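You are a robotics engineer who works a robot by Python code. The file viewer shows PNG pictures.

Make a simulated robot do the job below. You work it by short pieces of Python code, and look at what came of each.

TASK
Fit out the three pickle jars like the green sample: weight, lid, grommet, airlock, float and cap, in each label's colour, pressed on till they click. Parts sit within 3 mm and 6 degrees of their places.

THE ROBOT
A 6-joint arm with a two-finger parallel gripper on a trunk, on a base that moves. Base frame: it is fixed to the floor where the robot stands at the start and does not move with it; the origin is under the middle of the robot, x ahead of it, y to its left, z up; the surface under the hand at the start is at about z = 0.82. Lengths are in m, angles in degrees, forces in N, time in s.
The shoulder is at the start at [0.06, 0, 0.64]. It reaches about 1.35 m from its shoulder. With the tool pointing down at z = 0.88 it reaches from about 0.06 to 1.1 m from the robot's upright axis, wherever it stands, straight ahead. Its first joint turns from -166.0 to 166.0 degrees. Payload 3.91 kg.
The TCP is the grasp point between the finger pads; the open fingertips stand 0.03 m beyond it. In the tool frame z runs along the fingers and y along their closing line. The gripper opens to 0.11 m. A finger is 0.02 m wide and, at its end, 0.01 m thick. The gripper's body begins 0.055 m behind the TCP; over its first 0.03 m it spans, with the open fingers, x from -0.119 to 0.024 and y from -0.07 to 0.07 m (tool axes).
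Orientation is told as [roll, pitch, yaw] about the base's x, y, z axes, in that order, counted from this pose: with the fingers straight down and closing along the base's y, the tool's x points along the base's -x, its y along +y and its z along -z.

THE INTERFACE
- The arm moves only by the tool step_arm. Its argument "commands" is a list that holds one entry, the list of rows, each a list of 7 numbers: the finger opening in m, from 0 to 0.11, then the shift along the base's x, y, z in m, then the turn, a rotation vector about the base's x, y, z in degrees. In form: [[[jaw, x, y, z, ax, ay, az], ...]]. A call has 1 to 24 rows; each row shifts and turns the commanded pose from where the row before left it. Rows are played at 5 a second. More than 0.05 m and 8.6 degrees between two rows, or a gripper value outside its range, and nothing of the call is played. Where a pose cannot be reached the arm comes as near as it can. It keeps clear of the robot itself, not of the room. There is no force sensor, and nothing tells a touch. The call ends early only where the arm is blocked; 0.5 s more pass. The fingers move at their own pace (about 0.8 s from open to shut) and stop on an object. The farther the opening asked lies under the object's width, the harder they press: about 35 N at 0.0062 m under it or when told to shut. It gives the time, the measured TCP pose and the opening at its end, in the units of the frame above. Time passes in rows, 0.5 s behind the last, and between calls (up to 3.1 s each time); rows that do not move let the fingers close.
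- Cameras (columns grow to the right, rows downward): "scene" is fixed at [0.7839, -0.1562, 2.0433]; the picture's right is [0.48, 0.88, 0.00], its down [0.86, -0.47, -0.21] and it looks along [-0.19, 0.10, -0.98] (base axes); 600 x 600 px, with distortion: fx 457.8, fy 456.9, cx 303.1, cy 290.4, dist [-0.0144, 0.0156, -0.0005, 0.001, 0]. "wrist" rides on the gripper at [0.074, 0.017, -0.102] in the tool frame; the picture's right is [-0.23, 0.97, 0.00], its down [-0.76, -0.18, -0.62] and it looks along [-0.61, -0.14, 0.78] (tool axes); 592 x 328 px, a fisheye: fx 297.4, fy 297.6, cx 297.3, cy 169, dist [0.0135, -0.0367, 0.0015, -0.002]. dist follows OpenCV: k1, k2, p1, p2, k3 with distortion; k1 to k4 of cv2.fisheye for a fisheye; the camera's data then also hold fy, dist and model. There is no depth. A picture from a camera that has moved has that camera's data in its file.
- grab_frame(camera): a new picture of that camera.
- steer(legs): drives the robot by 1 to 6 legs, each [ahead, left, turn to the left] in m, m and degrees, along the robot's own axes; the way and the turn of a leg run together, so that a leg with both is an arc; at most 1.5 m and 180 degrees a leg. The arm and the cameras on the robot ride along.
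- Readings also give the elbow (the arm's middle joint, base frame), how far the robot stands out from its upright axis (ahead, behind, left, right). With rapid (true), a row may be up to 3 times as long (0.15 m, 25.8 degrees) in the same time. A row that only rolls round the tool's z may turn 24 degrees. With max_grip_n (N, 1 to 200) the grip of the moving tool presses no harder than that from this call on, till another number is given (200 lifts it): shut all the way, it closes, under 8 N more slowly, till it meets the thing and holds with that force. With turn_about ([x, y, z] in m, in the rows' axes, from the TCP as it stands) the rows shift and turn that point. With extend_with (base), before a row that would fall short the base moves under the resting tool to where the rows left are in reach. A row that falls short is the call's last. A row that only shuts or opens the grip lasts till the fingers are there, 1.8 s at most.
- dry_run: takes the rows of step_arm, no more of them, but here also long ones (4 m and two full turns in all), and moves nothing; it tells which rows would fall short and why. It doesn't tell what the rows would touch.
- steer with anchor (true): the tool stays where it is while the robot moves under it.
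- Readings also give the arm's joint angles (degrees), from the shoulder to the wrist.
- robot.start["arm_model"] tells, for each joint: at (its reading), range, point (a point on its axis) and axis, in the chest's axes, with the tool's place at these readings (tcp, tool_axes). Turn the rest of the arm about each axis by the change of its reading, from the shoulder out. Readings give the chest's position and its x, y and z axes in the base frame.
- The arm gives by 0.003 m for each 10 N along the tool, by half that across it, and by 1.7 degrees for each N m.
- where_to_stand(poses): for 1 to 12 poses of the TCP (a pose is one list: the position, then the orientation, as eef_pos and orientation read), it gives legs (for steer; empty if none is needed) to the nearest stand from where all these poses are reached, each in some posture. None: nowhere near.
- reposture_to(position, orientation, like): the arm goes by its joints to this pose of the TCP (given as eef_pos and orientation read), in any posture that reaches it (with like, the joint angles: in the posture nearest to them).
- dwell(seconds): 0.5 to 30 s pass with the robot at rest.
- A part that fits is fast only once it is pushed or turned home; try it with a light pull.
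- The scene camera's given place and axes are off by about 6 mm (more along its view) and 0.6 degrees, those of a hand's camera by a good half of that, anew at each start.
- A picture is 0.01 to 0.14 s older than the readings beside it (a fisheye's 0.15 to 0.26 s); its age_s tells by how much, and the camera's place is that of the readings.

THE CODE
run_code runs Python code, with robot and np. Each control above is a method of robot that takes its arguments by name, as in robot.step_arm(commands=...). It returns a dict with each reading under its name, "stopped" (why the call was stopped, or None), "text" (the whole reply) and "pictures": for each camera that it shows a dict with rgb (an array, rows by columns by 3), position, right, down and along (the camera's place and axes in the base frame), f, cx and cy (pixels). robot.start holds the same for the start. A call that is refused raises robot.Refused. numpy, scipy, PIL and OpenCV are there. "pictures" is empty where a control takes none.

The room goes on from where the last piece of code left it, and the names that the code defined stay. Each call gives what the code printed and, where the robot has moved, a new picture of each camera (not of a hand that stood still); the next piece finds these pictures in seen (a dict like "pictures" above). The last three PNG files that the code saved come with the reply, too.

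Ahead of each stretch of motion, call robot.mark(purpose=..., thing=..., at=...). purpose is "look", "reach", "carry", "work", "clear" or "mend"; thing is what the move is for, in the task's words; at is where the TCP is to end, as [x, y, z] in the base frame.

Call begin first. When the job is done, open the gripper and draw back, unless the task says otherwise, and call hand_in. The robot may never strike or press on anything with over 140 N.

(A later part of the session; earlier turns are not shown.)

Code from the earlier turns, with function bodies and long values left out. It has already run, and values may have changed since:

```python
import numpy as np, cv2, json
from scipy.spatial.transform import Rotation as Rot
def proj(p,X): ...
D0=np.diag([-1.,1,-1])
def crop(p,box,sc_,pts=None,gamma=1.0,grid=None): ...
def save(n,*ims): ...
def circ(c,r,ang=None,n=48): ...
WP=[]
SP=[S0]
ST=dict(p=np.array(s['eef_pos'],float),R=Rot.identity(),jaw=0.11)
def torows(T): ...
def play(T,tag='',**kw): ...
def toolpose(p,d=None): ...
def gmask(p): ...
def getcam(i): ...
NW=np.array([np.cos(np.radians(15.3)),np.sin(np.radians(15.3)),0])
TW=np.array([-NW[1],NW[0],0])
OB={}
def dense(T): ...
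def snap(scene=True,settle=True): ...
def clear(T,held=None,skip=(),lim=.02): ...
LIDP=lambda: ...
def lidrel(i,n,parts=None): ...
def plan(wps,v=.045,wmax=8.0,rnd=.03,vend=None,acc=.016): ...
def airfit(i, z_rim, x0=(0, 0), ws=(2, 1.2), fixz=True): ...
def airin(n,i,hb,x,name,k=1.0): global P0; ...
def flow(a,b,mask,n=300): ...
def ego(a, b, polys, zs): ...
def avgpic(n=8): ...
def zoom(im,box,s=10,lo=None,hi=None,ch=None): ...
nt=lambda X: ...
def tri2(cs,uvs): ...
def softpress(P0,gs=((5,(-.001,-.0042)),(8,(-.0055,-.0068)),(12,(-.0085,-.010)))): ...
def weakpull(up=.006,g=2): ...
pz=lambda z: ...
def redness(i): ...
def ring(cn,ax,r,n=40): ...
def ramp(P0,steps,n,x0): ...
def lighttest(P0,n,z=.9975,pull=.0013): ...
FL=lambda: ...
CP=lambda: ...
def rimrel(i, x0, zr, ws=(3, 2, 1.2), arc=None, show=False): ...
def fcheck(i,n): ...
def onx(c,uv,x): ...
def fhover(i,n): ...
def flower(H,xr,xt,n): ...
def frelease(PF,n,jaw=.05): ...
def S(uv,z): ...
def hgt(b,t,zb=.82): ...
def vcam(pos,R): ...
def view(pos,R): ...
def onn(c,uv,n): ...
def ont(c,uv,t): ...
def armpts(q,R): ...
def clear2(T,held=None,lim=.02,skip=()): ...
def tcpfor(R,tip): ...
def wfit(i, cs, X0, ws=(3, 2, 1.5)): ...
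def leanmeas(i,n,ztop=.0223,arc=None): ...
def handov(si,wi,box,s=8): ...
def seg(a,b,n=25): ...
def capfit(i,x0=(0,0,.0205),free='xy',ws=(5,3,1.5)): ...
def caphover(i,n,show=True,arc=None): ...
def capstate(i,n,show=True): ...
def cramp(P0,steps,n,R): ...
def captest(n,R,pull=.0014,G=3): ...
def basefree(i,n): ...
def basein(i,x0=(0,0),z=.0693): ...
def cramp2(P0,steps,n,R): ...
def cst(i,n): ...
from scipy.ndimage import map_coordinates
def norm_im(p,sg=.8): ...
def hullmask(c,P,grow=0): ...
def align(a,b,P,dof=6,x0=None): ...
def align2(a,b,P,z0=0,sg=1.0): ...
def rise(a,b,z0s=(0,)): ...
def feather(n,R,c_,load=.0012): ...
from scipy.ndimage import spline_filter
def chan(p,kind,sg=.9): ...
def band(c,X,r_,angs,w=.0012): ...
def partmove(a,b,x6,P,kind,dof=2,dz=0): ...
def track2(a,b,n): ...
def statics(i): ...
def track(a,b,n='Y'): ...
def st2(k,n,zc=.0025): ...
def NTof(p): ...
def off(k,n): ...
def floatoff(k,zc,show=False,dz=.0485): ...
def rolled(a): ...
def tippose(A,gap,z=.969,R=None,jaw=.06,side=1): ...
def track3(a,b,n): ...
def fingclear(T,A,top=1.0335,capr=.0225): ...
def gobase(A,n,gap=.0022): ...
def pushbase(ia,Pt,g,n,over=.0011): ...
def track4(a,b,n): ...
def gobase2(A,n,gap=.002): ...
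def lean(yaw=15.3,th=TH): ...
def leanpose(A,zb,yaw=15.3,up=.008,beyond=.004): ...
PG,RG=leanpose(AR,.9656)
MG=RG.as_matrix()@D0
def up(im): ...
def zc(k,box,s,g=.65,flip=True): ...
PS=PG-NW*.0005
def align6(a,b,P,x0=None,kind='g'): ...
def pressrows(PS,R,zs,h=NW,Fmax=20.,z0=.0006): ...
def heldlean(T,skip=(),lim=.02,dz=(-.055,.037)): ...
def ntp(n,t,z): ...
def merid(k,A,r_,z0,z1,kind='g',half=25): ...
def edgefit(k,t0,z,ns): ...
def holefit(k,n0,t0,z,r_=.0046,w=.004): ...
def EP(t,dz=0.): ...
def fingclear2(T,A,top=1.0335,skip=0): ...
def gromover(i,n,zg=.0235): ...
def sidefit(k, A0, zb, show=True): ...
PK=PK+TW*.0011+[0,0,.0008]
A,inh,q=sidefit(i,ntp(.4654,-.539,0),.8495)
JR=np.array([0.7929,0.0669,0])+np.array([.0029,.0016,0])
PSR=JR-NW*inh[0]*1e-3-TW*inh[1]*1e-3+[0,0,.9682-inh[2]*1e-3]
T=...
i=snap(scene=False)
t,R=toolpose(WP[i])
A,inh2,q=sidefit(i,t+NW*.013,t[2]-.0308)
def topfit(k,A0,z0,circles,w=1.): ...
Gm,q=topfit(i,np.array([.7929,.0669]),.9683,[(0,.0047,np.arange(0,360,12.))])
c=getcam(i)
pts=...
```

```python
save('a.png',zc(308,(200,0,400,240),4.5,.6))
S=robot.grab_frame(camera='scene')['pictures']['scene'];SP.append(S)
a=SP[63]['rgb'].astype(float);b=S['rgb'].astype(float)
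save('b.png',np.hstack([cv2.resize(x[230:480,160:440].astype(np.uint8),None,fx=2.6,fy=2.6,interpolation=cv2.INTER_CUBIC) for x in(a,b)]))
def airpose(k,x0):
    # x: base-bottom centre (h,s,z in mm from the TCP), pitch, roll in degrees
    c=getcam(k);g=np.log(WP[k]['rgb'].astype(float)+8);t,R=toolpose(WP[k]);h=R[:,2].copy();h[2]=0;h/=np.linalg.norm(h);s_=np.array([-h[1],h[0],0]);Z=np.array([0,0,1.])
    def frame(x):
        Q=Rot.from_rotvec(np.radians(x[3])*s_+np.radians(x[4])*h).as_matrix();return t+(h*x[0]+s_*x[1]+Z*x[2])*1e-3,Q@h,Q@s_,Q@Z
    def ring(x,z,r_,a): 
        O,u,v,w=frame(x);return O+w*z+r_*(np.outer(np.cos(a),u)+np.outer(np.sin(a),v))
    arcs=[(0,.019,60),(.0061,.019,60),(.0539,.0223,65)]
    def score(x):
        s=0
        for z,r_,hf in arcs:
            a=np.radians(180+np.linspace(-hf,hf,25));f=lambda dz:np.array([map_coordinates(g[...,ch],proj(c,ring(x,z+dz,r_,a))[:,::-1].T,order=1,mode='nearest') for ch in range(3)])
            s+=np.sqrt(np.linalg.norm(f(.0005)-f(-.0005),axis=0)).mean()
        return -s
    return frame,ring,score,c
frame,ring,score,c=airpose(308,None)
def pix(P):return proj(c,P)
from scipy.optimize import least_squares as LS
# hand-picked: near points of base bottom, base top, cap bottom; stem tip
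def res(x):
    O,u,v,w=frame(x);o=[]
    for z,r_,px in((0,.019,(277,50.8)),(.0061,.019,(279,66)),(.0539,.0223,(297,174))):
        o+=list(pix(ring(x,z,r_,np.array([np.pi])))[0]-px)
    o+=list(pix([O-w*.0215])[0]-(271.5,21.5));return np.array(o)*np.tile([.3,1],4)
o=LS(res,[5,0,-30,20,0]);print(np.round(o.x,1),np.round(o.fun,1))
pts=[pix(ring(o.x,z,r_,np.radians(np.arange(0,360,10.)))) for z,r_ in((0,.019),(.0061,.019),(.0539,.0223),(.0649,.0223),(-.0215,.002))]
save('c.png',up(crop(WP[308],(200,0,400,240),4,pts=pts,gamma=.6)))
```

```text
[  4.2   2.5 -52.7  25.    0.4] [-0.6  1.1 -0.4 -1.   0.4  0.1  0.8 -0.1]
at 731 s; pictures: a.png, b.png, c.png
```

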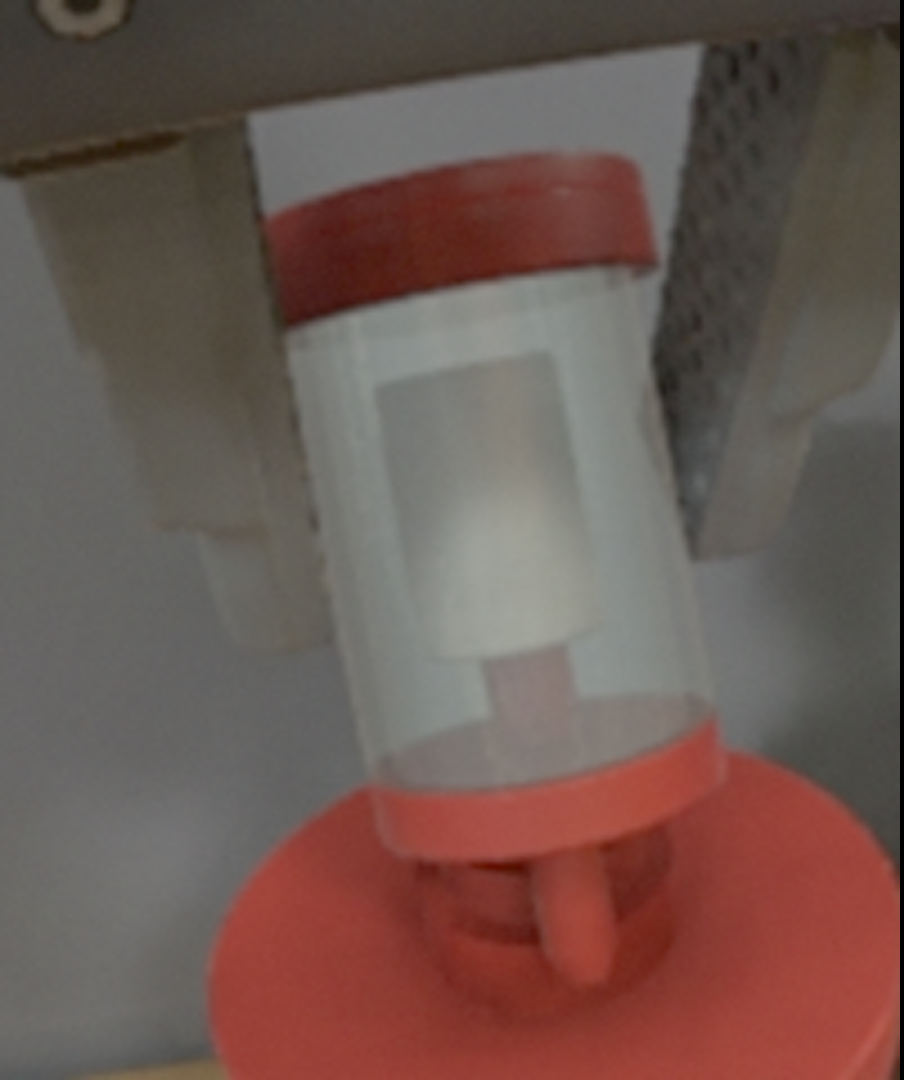

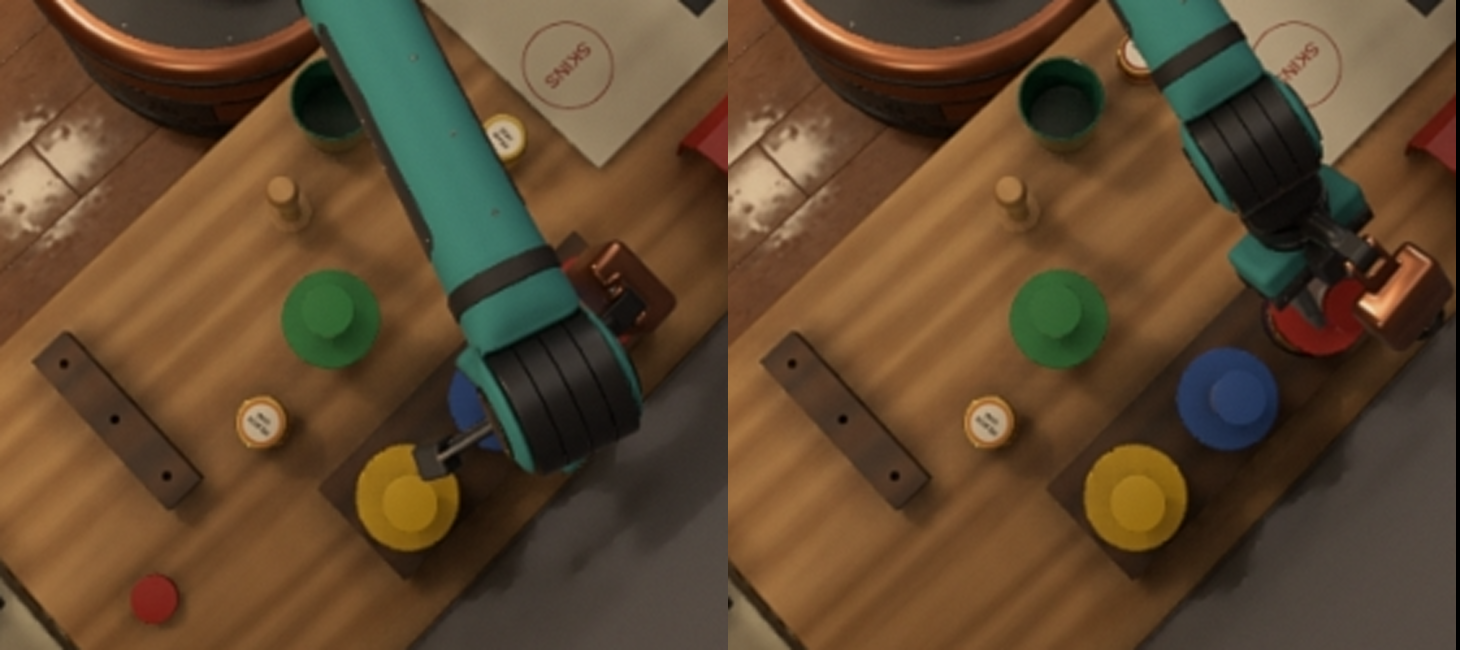

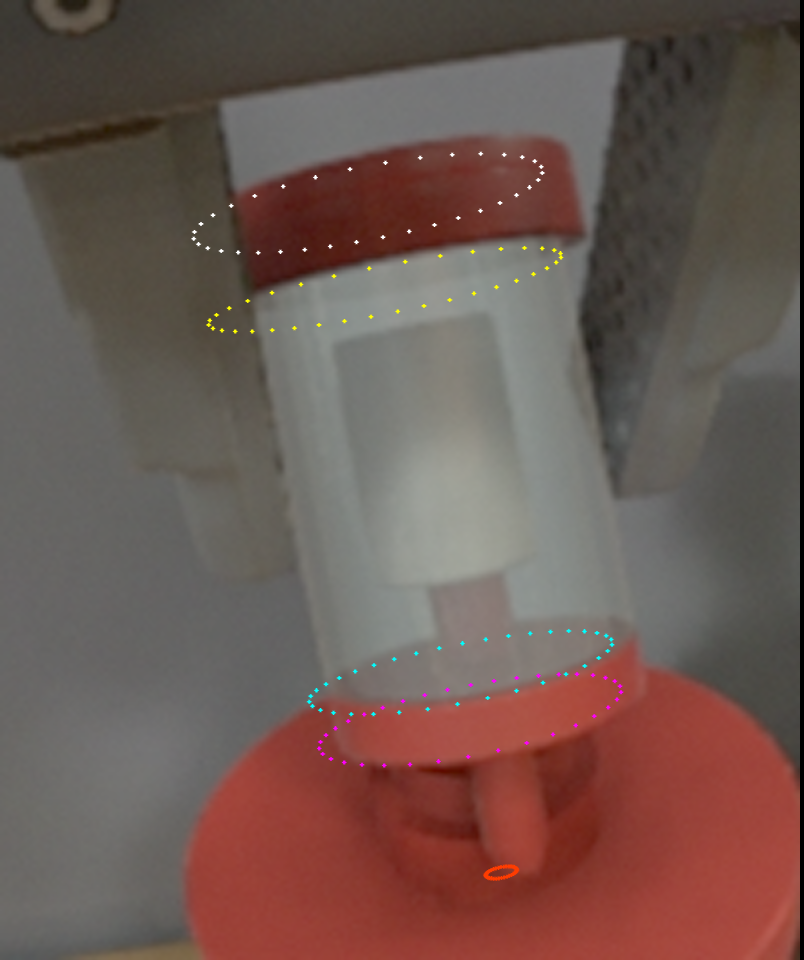

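```python
robot.mark(purpose='mend',thing='red airlock',at=list(np.round(ST['p']+[0,0,.035],3)))
P0=ST['p'].copy()
play([(P0,RG,0.)]+[(P0+[0,0,z]-NW*z*.1,RG,0.) for z in (.003,.010,.020,.029,.035)],'lift clear',max_grip_n=16)
i=snap(scene=False)
from scipy.optimize import minimize
def airfit5(k,x0,show=True,n=6):
    frame,ring,score,c=airpose(k,None);g=np.log(WP[k]['rgb'].astype(float)+8);Mk=gmask(WP[k])
    def samp(P):
        q=proj(c,P);return np.array([map_coordinates(g[...,ch],q[:,::-1].T,order=1,mode='nearest') for ch in range(3)])
    def sil(x,z0,z1,r_,sg,dr):
        O,u,v,w=frame(x);d=c['position']-O;d=d-(d@w)*w;D=np.linalg.norm(d);d/=D;e=np.cross(w,d);ca=r_/D;nrm=ca*d+sg*np.sqrt(1-ca*ca)*e
        return O+np.outer(np.linspace(z0,z1,8),w)+nrm*(r_+dr)
    def sc(x):
        s=score(x)
        for z0,z1,r_,wt in((.001,.0055,.019,.5),(.055,.063,.0223,.5),(-.017,-.008,.004,.3)):
            for sg in(-1,1):
                P=sil(x,z0,z1,r_,sg,0);q=np.clip(proj(c,P).astype(int),0,[591,327])
                if Mk[q[:,1],q[:,0]].mean()<.5 and z0>0.05:continue
                s-=wt*np.sqrt(np.linalg.norm(samp(sil(x,z0,z1,r_,sg,.0004))-samp(sil(x,z0,z1,r_,sg,-.0004)),axis=0)).mean()
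        O,u,v,w=frame(x);s-=.5*np.sqrt(np.linalg.norm(samp([O-w*.0219])-samp([O-w*.0235]),axis=0)).mean()
        return s
    rng=np.random.default_rng(0);best=None;sg=np.array([1.5,.5,1,2.5,.6])
    for j in range(n):
        xs=(np.array(x0,float) if best is None else best.x)+(rng.normal(size=5)*sg if j else 0)
        o=minimize(sc,xs,method='Nelder-Mead',options=dict(xatol=.03,fatol=1e-4,maxfev=500,initial_simplex=xs+np.vstack([np.zeros(5),np.diag(sg)])))
        if best is None or o.fun<best.fun:best=o
    x=best.x
    if show:
        pts=[proj(c,ring(x,z,r_,np.radians(np.arange(0,360,10.)))) for z,r_ in((0,.019),(.0061,.019),(.0539,.0223),(.0645,.0223),(-.0222,.002))]
        save('a.png',up(crop(WP[k],(215,0,385,240),4.5,pts=pts,gamma=.6)))
    return np.round(x,2),round(best.fun,2)
print(airfit5(307,[13.2,0,-30.8,0,0],False))
print(airfit5(i,[4.2,0,-52.7,25,0],n=12))
```

```text
[308] lift clear t=733.0 rows=6 pos=[0.7773 0.0613 1.0605] dev_mm=[-2.4 -2.6 -1.5] ori=[  0.1 -34.7  15.4] w=0.0372 j=[-2.8, 0.6, 0.0, 94.3, 9.3, 51.2, -16.2] 
pic 309 s64 tool=[0.7767 0.061  1.0615] dev_mm=[-3.  -2.9 -0.5] rot=[-0.03  0.27  0.12] w=0.0372
(array([ 14.16,  -0.29, -32.26,   2.74,   0.2 ]), np.float64(-4.45))
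(array([  2.69,  -0.17, -51.06,  22.75,  -0.18]), np.float64(-4.05))
at 733 s; pictures: scene, wrist, a.png
```

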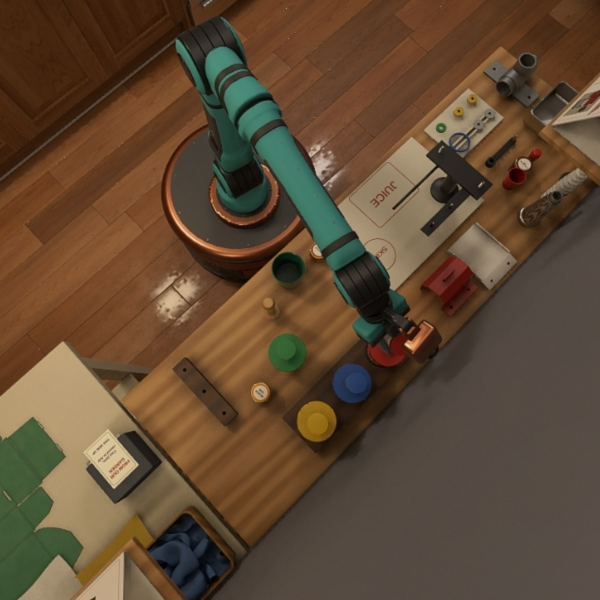

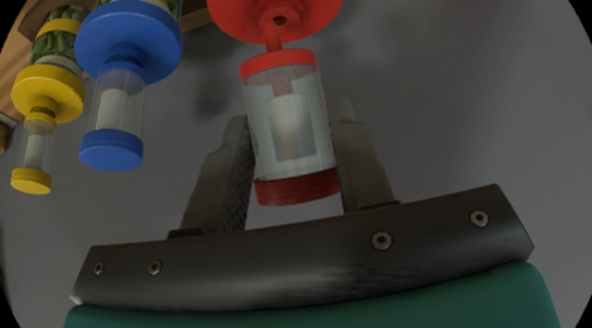

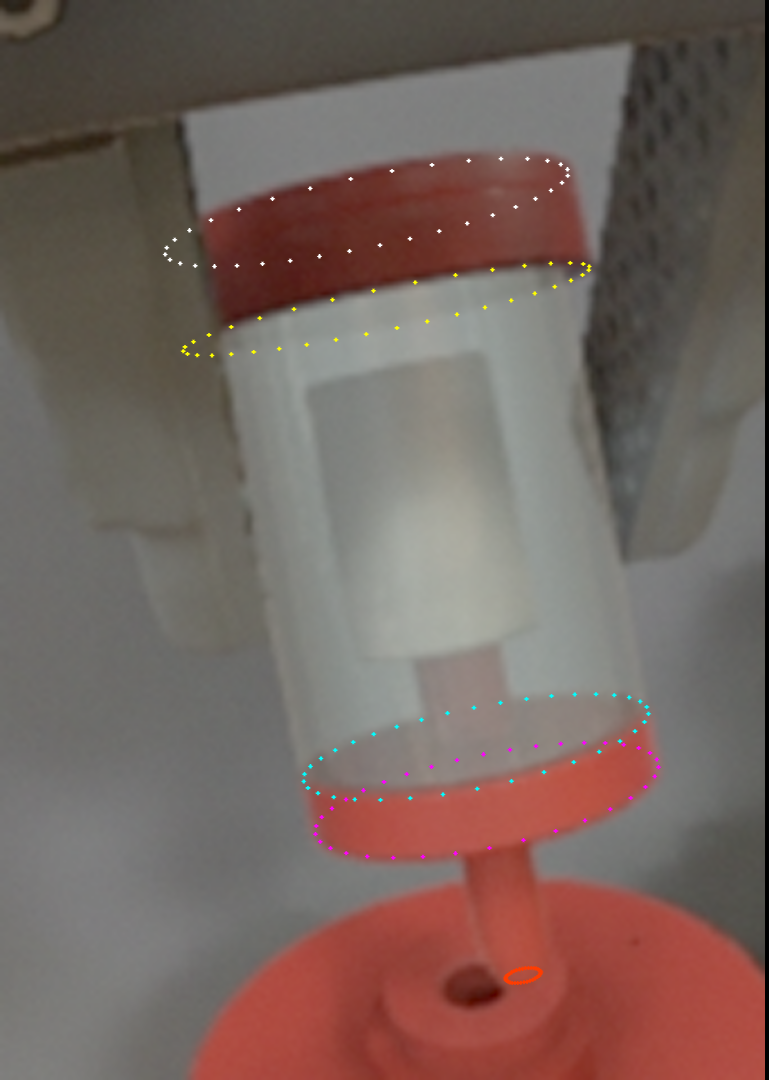

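```python
for k,x0 in((285,[20.3,0,-40.1,0,0]),(286,[13,0,-30.4,0,0]),(287,[13,0,-30.4,0,0]),(296,[13,0,-30.4,0,0]),(297,[13,0,-30.4,0,0]),(306,[20.1,1.7,-39.7,0,0]),(307,[13.2,0,-30.8,0,0]),(308,[2.7,0,-51,22.7,0])):
    print(k,airfit5(k,x0,False,n=5))
save('b.png',np.hstack([zc(k,(230,60,370,240),4,.55) for k in (297,306,307)]))
```

```text
285 (array([ 21.37,  -0.15, -41.39,   1.93,   0.15]), np.float64(-4.24))
286 (array([ 11.91,   0.02, -28.74,  -3.01,  -0.04]), np.float64(-3.86))
287 (array([ 14.58,  -0.04, -32.14,   2.79,   0.79]), np.float64(-3.99))
296 (array([ 14.55,  -0.36, -31.98,   2.87,   0.56]), np.float64(-4.46))
297 (array([ 14.17,  -0.18, -32.6 ,   4.64,   0.93]), np.float64(-4.39))
306 (array([ 20.96,   1.47, -41.14,   2.37,   0.36]), np.float64(-5.05))
307 (array([ 14.16,  -0.29, -32.26,   2.74,   0.2 ]), np.float64(-4.45))
308 (array([  2.  ,   0.17, -50.88,  23.06,  -0.01]), np.float64(-4.5))
at 733 s; pictures: b.png
```

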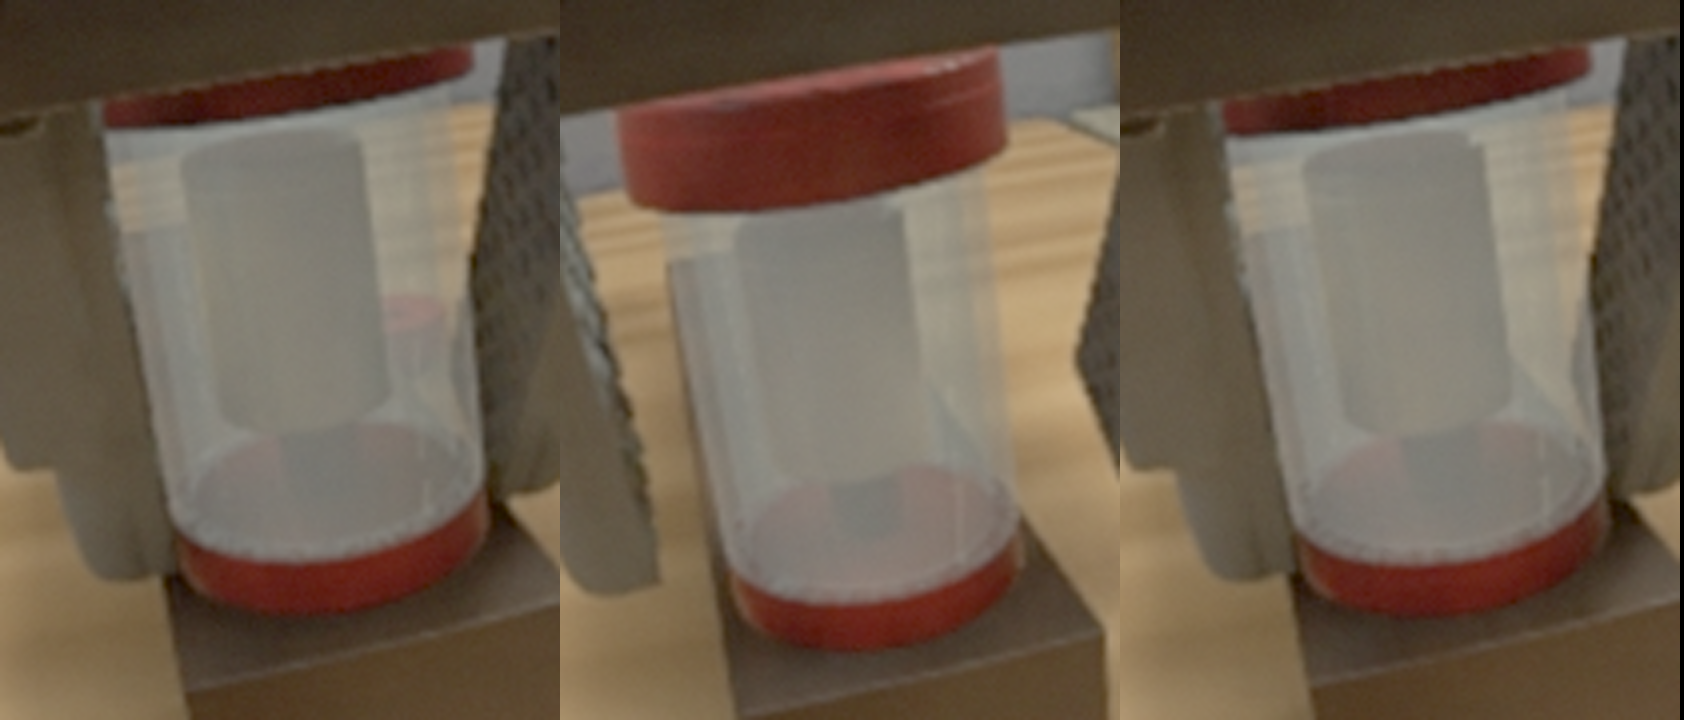

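```python
GEO=dict(rb=.019,rc=.0222,zb=.0061,zc=.0539,zt=.0645,rs=.004,zs=-.0222)
class AP:
    def __init__(s,k):
        s.k=k;s.frame,s.ring,_,s.c=airpose(k,None);s.Mk=gmask(WP[k]);s.im=np.sqrt(WP[k]['rgb'].astype(float));s.im=np.stack([spline_filter(cv2.GaussianBlur(s.im[...,ch],(0,0),.6)) for ch in range(3)])
    def sil(s,x,zs,r_,sg):
        O,u,v,w=s.frame(x);d=s.c['position']-O;d=d-(d@w)*w;D=np.linalg.norm(d);d/=D;e=np.cross(w,d);ca=r_/D
        return O+np.outer(zs,w)+(ca*d+sg*np.sqrt(1-ca*ca)*e)*r_
    def curves(s,x,G):
        O,u,v,w=s.frame(x);d=s.c['position']-O;a0=np.arctan2(d@v,d@u);A=lambda hf:a0+np.radians(np.linspace(-hf,hf,33))
        C=dict(b0=s.ring(x,0,G['rb'],A(68)),b1=s.ring(x,G['zb'],G['rb'],A(68)),c0=s.ring(x,G['zc'],G['rc'],A(66)),c1=s.ring(x,G['zt'],G['rc'],A(66)))
        for sg in(-1,1):
            C['bs%d'%sg]=s.sil(x,np.linspace(.0015,.0046,5),G['rb'],sg);C['cs%d'%sg]=s.sil(x,np.linspace(.056,.062,7),G['rc'],sg);C['ss%d'%sg]=s.sil(x,np.linspace(-.016,-.012,5),G['rs'],sg)
        return {n:proj(s.c,P) for n,P in C.items()}
    def edges(s,x,G,w,use):
        E={}
        for n,q in s.curves(x,G).items():
            if not any(n.startswith(u) for u in use):continue
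            tg=np.gradient(q,axis=0);nr=np.c_[-tg[:,1],tg[:,0]];nr/=np.linalg.norm(nr,axis=1)[:,None];us=np.arange(-w,w+.01,.1);P=q[:,None]+nr[:,None]*us[None,:,None]
            v=np.array([map_coordinates(s.im[ch],P[...,::-1].reshape(-1,2).T,order=3,prefilter=False,mode='nearest').reshape(len(q),-1) for ch in range(3)])
            d=np.linalg.norm(np.gradient(v,axis=2),axis=0);j=d.argmax(1);qq=np.clip(q.astype(int),0,[591,327])
            ok=(j>0)&(j<len(us)-1)&(d.max(1)>.025)&((s.Mk[qq[:,1],qq[:,0]]>0)|((qq[:,1]<200)&(qq[:,0]>256)&(qq[:,0]<318)))
            E[n]=(P[np.arange(len(q)),j],nr,ok)
        return E
    def res(s,x,G,E):
        C=s.curves(x,G);return np.concatenate([(((C[n]-p)*nr).sum(1))[ok] for n,(p,nr,ok) in E.items()])
def jointfit(spec,G,freeG,ws=(3,2,1.5)):
    A=[AP(k) for k,*_ in spec];X=[np.array(x,float) for _,x,*_ in spec];G=dict(G)
    for w in ws:
        E=[a.edges(x,G,w,sp[3]) for a,x,sp in zip(A,X,spec)]
        def un(v):
            g=dict(G);g.update({n:v[j]*1e-3 for j,n in enumerate(freeG)});j=len(freeG);xs=[]
            for x,sp in zip(X,spec):y=x.copy();y[sp[2]]=v[j:j+len(sp[2])];j+=len(sp[2]);xs.append(y)
            return g,xs
        f=lambda v:(lambda g,xs:np.concatenate([a.res(x,g,e) for a,x,e in zip(A,xs,E)]))(*un(v))
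        o=LS(f,np.r_[[G[n]*1e3 for n in freeG],np.concatenate([x[sp[2]] for x,sp in zip(X,spec)])],loss='soft_l1',f_scale=.3,diff_step=None,x_scale=1.);G,X=un(o.x)
    for a,x,e in zip(A,X,E):r=a.res(x,G,e);print(a.k,np.round(x,2),'n',len(r),'rms',round(float(np.sqrt(np.mean(np.minimum(r*r,1)))),2))
    return G,X
ALL=('b0','b1','c0','c1','bs','cs','ss');NT_=('b0','b1','c0','bs','cs')
G2,X2=jointfit([(285,[20.3,0,-40.1,0,0],[0,1,2],NT_),(306,[20.1,1.7,-39.7,0,0],[0,1,2],NT_),(296,[13,0,-30.4,0,0],[0,1,2,4],NT_+('ss',)),(287,[13,0,-30.4,0,0],[0,1,2,4],NT_),(309,[2.7,0,-51,22.7,0],[0,1,2,3,4],ALL),(308,[2.7,0,-51,22.7,0],[0,1,2,3,4],ALL[:-1])],GEO,['rc','zb','zc','zt','rs'])
print({k:round(v*1e3,2) for k,v in G2.items()})
_=jointfit([(k,x,[0,1,2,3,4],NT_) for k,x in((285,[20.3,0,-40.1,0,0]),(306,[20.1,1.7,-39.7,0,0]),(296,[13,0,-30.4,0,0]),(297,[13,0,-30.4,0,0]),(307,[13,0,-30.4,0,0]),(289,[13,0,-30.4,0,0]))],G2,[])
```

```text
285 [ 21.49  -0.05 -41.14   0.     0.  ] n 119 rms 0.36
306 [ 21.05   1.45 -40.71   0.     0.  ] n 123 rms 0.39
296 [ 13.98   0.11 -31.21   0.     0.51] n 96 rms 0.42
287 [ 14.53   0.04 -31.54   0.     0.58] n 86 rms 0.42
309 [  3.36  -0.18 -52.12  23.5    0.66] n 138 rms 0.43
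308 [  3.17   0.2  -52.06  23.7    0.76] n 130 rms 0.44
{'rb': 19.0, 'rc': np.float64(22.11), 'zb': np.float64(6.87), 'zc': np.float64(54.6), 'zt': np.float64(66.05), 'rs': np.float64(3.43), 'zs': -22.2}
285 [ 21.56   0.07 -41.17   0.     0.15] n 117 rms 0.34
306 [ 21.13   1.57 -40.85   0.21   0.2 ] n 122 rms 0.35
296 [ 12.74   0.4  -29.45  -2.92   0.26] n 83 rms 0.38
297 [ 13.72   0.06 -31.45   0.52   0.52] n 84 rms 0.32
307 [ 13.82  -0.03 -31.6   -0.1   -0.01] n 84 rms 0.31
289 [ 14.19   0.25 -31.48   0.25   0.47] n 83 rms 0.45
at 733 s; pictures: none, as the robot has not moved
```

```python
t,R=toolpose(WP[309]);h=R[:,2].copy();h[2]=0;h/=np.linalg.norm(h);s_=np.array([-h[1],h[0],0])
vB=R.T@(h*.0024+s_*0+np.array([0,0,-.0511]))          # base bottom in tool axes
RG2=lean(15.3,35+23.6);MG2=RG2.as_matrix()@D0
PS2=JR+[0,0,.9682]-MG2@vB;print(vB,PS2,MG2@vB)
T=plan([(PS2+[0,0,.045],lean(15.3,56),0.),(PS2+[0,0,.029],RG2,0.)],v=.02,acc=.006,rnd=.01,wmax=4.5,vend=.004)
for q,R_,j in T:print(np.round(NTof(q+(R_.as_matrix()@D0)@vB-JR),4),round((q+(R_.as_matrix()@D0)@vB)[2],4),np.round(R_.as_euler('xyz',degrees=True),1))
print(clear(dense(T),skip=('jR',),lim=.03),clear([(PS2,RG2,.058)],skip=(),lim=.03));print(robot.dry_run(commands=[torows(T+[(PS2+[0,0,.015],RG2,0.),(PS2+[0,0,-.005],RG2,0.)])])['text'])
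```

```text
[ 0.0271 -0.      0.0434] [0.7737 0.0625 1.014 ] [ 0.0221  0.006  -0.0458]
[-0.0133 -0.0002] 1.0108 [  0.  -36.2  15.3]
[-0.0119 -0.0002] 1.0106 [ -0.  -38.7  15.3]
[-0.0097 -0.0001] 1.0106 [ -0.  -42.4  15.3]
[-0.0073 -0.0001] 1.0108 [  0.  -46.6  15.3]
[-0.005  -0.0001] 1.0113 [  0.  -50.7  15.3]
[-0.0031 -0.    ] 1.0118 [  0.  -54.1  15.3]
[-0.0015 -0.    ] 1.0077 [  0.  -56.7  15.3]
[-0.0005 -0.    ] 1.0006 [  0.  -58.   15.3]
[0. 0.] 0.9972 [  0.  -58.6  15.3]
{} {('fingers', 'jRc'): (0.0242, 0)}
every row is in reach
at 733 s; pictures: scene, wrist
```

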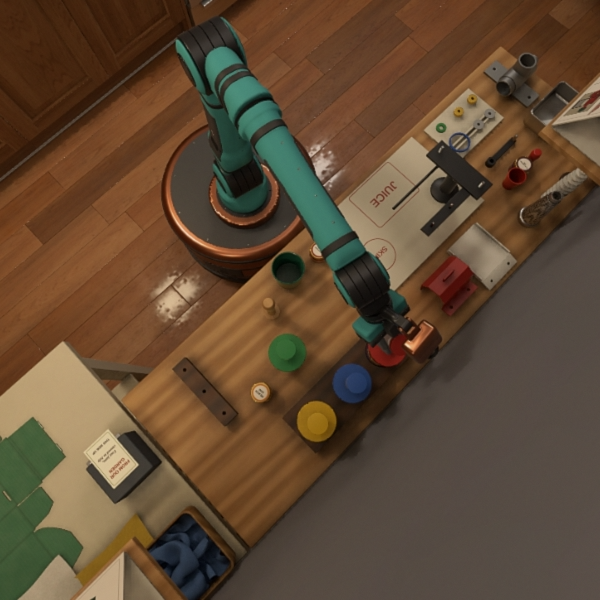

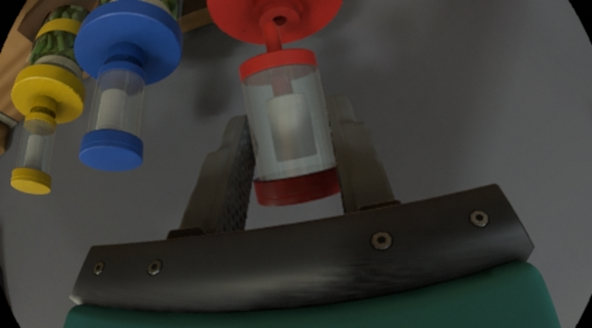

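```python
play(T,'right airlock')
i=snap(scene=False);t,R=toolpose(WP[i]);B=t+R@vB;print('base bottom',B)
_=jointfit([(i,[22.9,0,-45.8,0,0],[0,1,2,3,4],ALL)],G2,[])
c=getcam(i);Gm=np.array([.7929,.0669,.9683])
pts=[proj(c,circ(Gm,r_,n=24)) for r_ in(.0045,.01235)]+[proj(c,circ((B[0],B[1],B[2]-.0222),.002,n=10))]
save('a.png',np.hstack([up(crop(WP[i],(235,0,315,70),9,pts=pts,gamma=.55)),zc(i,(235,0,315,70),9,.55)]));save('b.png',zc(i,(215,0,385,240),4,.6))
```

```text
[309] right airlock t=735.7 rows=9 pos=[0.771  0.0605 1.0412] dev_mm=[-2.7 -2.  -1.8] ori=[  0.  -58.6  15.4] w=0.0372 j=[-1.5, -4.9, 0.0, 108.4, 33.7, 21.7, -39.1] 
pic 310 s64 tool=[0.7706 0.0608 1.0421] dev_mm=[-3.2 -1.7 -0.9] rot=[0.03 0.01 0.11] w=0.0372
base bottom [0.7926 0.0669 0.9963]
310 [ 23.89  -0.1  -46.35  -0.68   0.49] n 139 rms 0.34
at 736 s; pictures: scene, wrist, a.png, b.png
```

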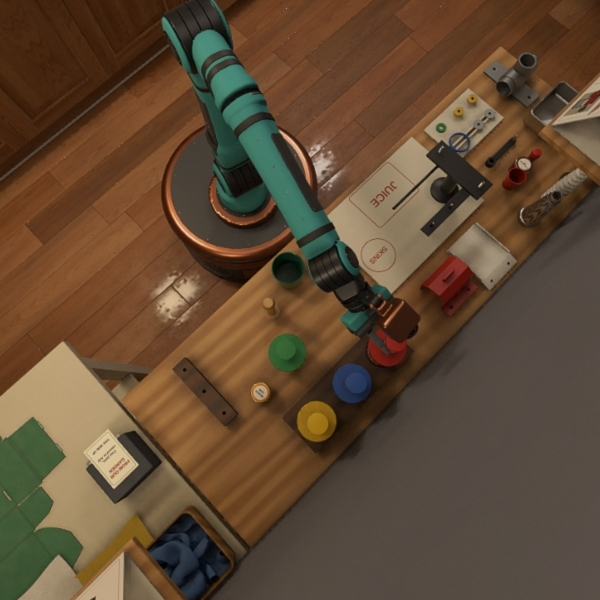

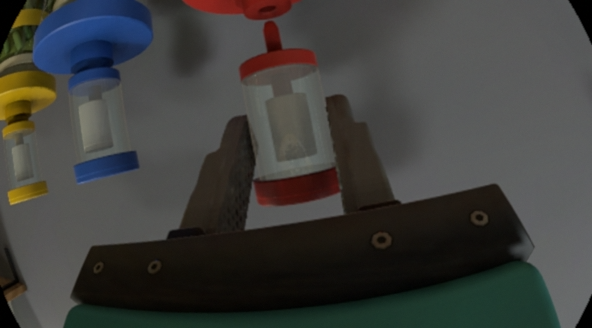

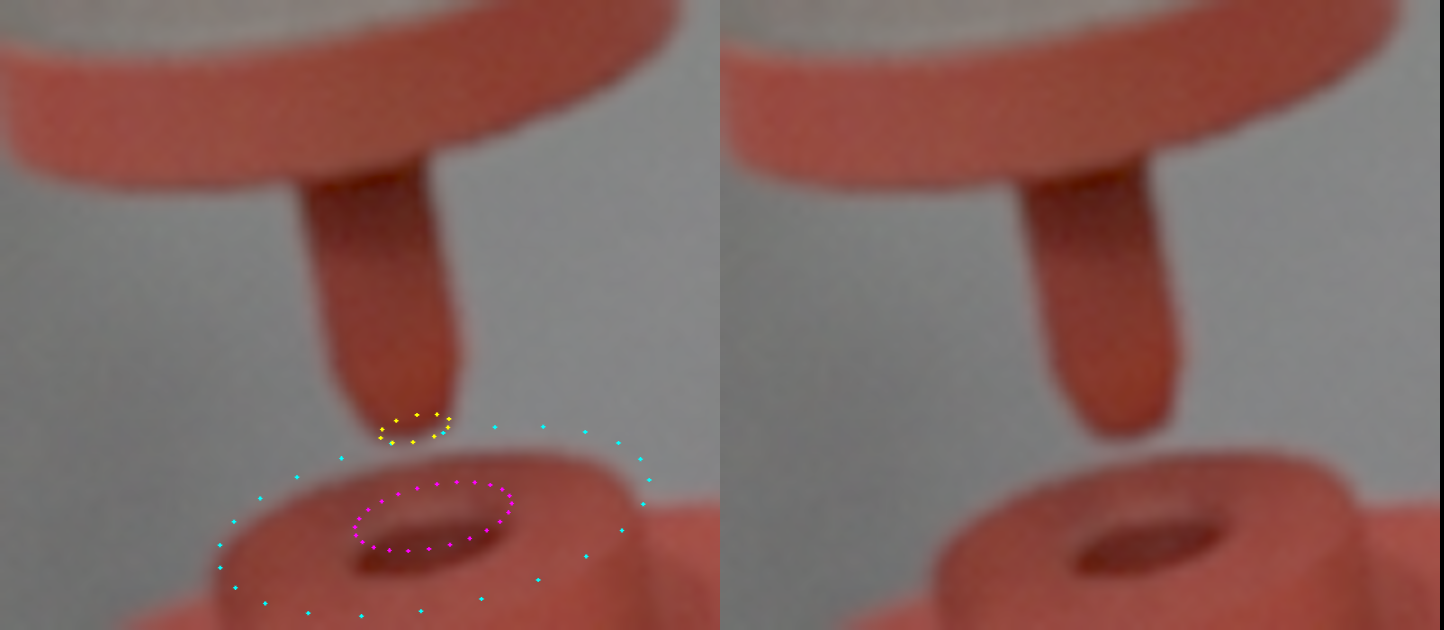

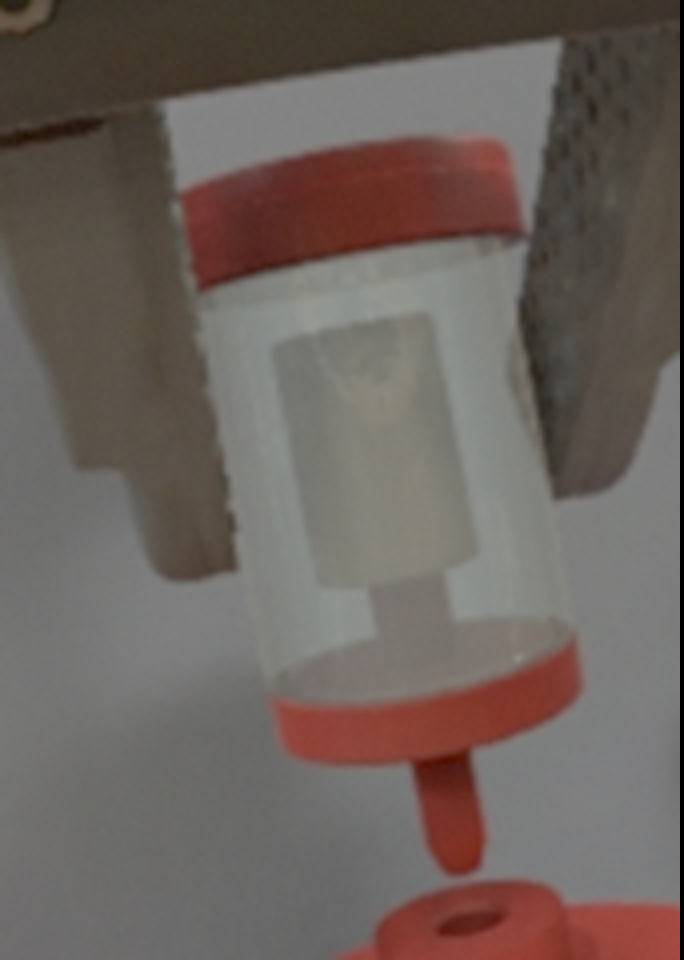

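```python
PS2=PS2+TW*.0003
play([(PS2+[0,0,z],RG2,0.) for z in (.026,.0235,.021,.019,.0175)],'enter',max_grip_n=8)
i=snap(scene=False)
_=jointfit([(i,[22.9,0,-45.8,0,0],[0,1,2,3,4],ALL[:-1])],G2,[])
save('a.png',zc(i,(235,0,315,70),9,.55))
```

```text
[310] enter t=737.7 rows=5 pos=[0.7718 0.0601 1.0307] dev_mm=[-1.9 -2.7 -0.8] ori=[  0.1 -58.6  15.3] w=0.0373 j=[-1.5, -4.6, 0.0, 109.3, 35.3, 20.9, -40.8] 
pic 311 s64 tool=[0.7711 0.0605 1.0312] dev_mm=[-2.6 -2.2 -0.2] rot=[0.11 0.03 0.14] w=0.0373
311 [ 23.91  -0.04 -46.34  -0.74   0.6 ] n 129 rms 0.36
at 738 s; pictures: scene, wrist, a.png
```

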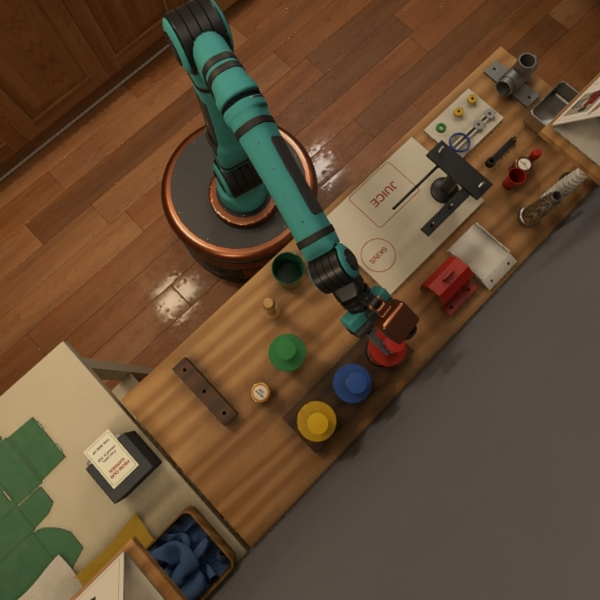

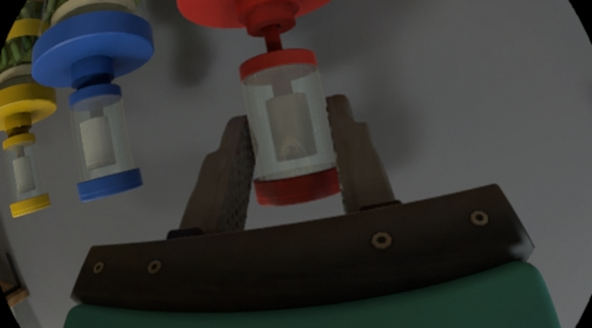

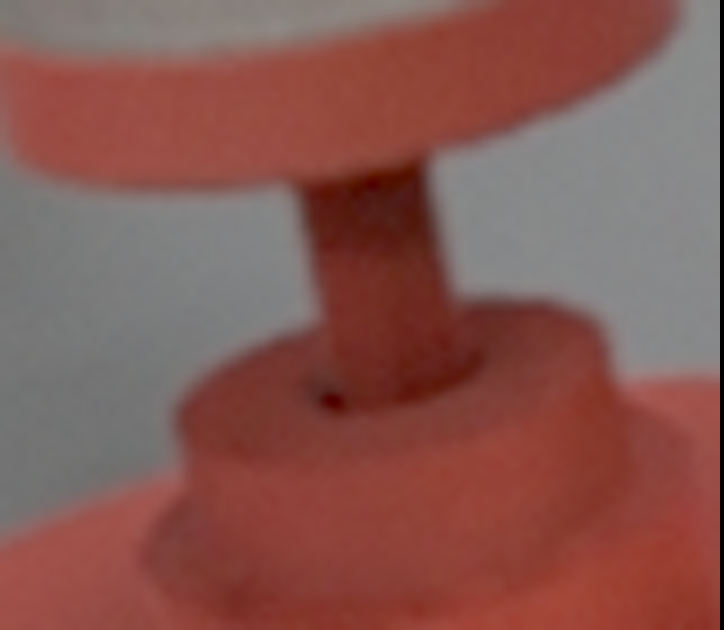

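```python
play([(PS2+[0,0,z],RG2,0.) for z in (.015,.012,.009,.006,.004,.0024)],'enter',max_grip_n=6)
i=snap(scene=False)
_=jointfit([(i,[22.9,0,-45.8,0,0],[0,1,2,3,4],ALL[:-1])],G2,[])
save('a.png',zc(i,(225,0,325,80),8,.55))
```

```text
[311] enter t=739.8 rows=6 pos=[0.771  0.061  1.0164] dev_mm=[-2.7 -1.8  0. ] ori=[  0.2 -58.8  15.3] w=0.0373 j=[-1.5, -4.4, 0.0, 110.7, 38.3, 19.5, -43.9] 
pic 312 s64 tool=[0.771  0.061  1.0161] dev_mm=[-2.6 -1.8 -0.3] rot=[ 0.14 -0.06  0.07] w=0.0373
312 [ 23.92   0.02 -46.39  -0.39   0.86] n 128 rms 0.46
at 740 s; pictures: scene, wrist, a.png
```

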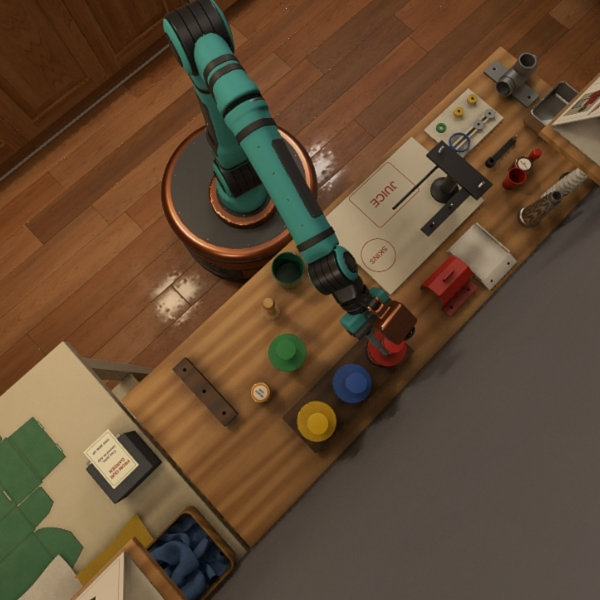

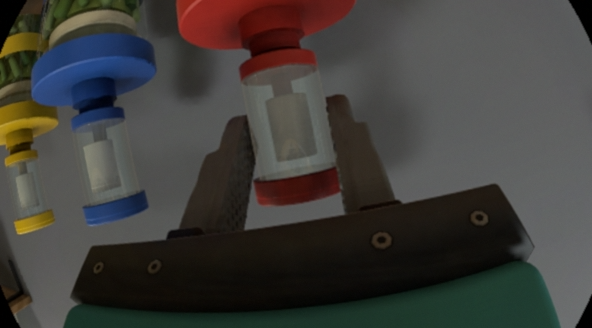

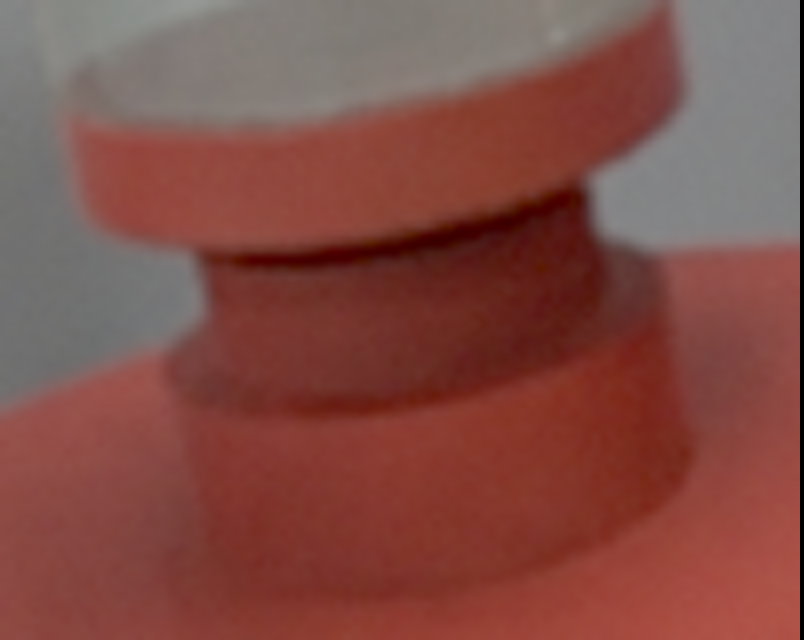

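```python
OB['aRj']=(0.7929,0.067,0.0225,1.035)
P0=PS2+[0,0,.0008]
PGR=JR-NW*.0130+[0,0,.9682+.0013+.0295]
T=[(PS2+[0,0,.0014],RG2,0.),(P0,RG2,0.),(P0,RG2,.058)]
_p,_j=ST['p'].copy(),ST['jaw'];ST['p']=P0.copy();ST['jaw']=.058
T+=plan([((P0+PGR)/2-NW*.002+[0,0,.002],lean(15.3,46),.058),(PGR,RG,.054)],v=.012,acc=.004,rnd=.01,wmax=6);ST['p'],ST['jaw']=_p,_j
print(len(T),clear(dense(T),skip=('jR','jRc')),fingclear2(T,JR,1.035,6))
play(T,'regrip')
i=snap(scene=False)
_,X=jointfit([(i,[14,0,-30.5,0,0],[0,1,2,3,4],NT_)],G2,[])
save('a.png',np.hstack([zc(k,(230,60,370,240),5,.55) for k in (286,i)]))
```

```text
9 {('fingers', 'aRj'): (-0.0214, 0), ('body', 'aRj'): (0.0184, 17)} [8. 8.]
[312] regrip t=743.0 rows=9 pos=[0.7816 0.0619 0.9978] dev_mm=[-1.7 -3.2 -1.2] ori=[ -0.1 -34.8  15.4] w=0.0546 j=[-3.0, 1.2, 0.0, 100.1, 9.7, 44.7, -17.0] 
pic 313 s64 tool=[0.7814 0.0628 0.9986] dev_mm=[-1.8 -2.3 -0.4] rot=[-0.09  0.21 -0.13] w=0.0546
313 [ 14.7    1.26 -31.58   0.79   0.26] n 104 rms 0.5
at 743 s; pictures: scene, wrist, a.png
```

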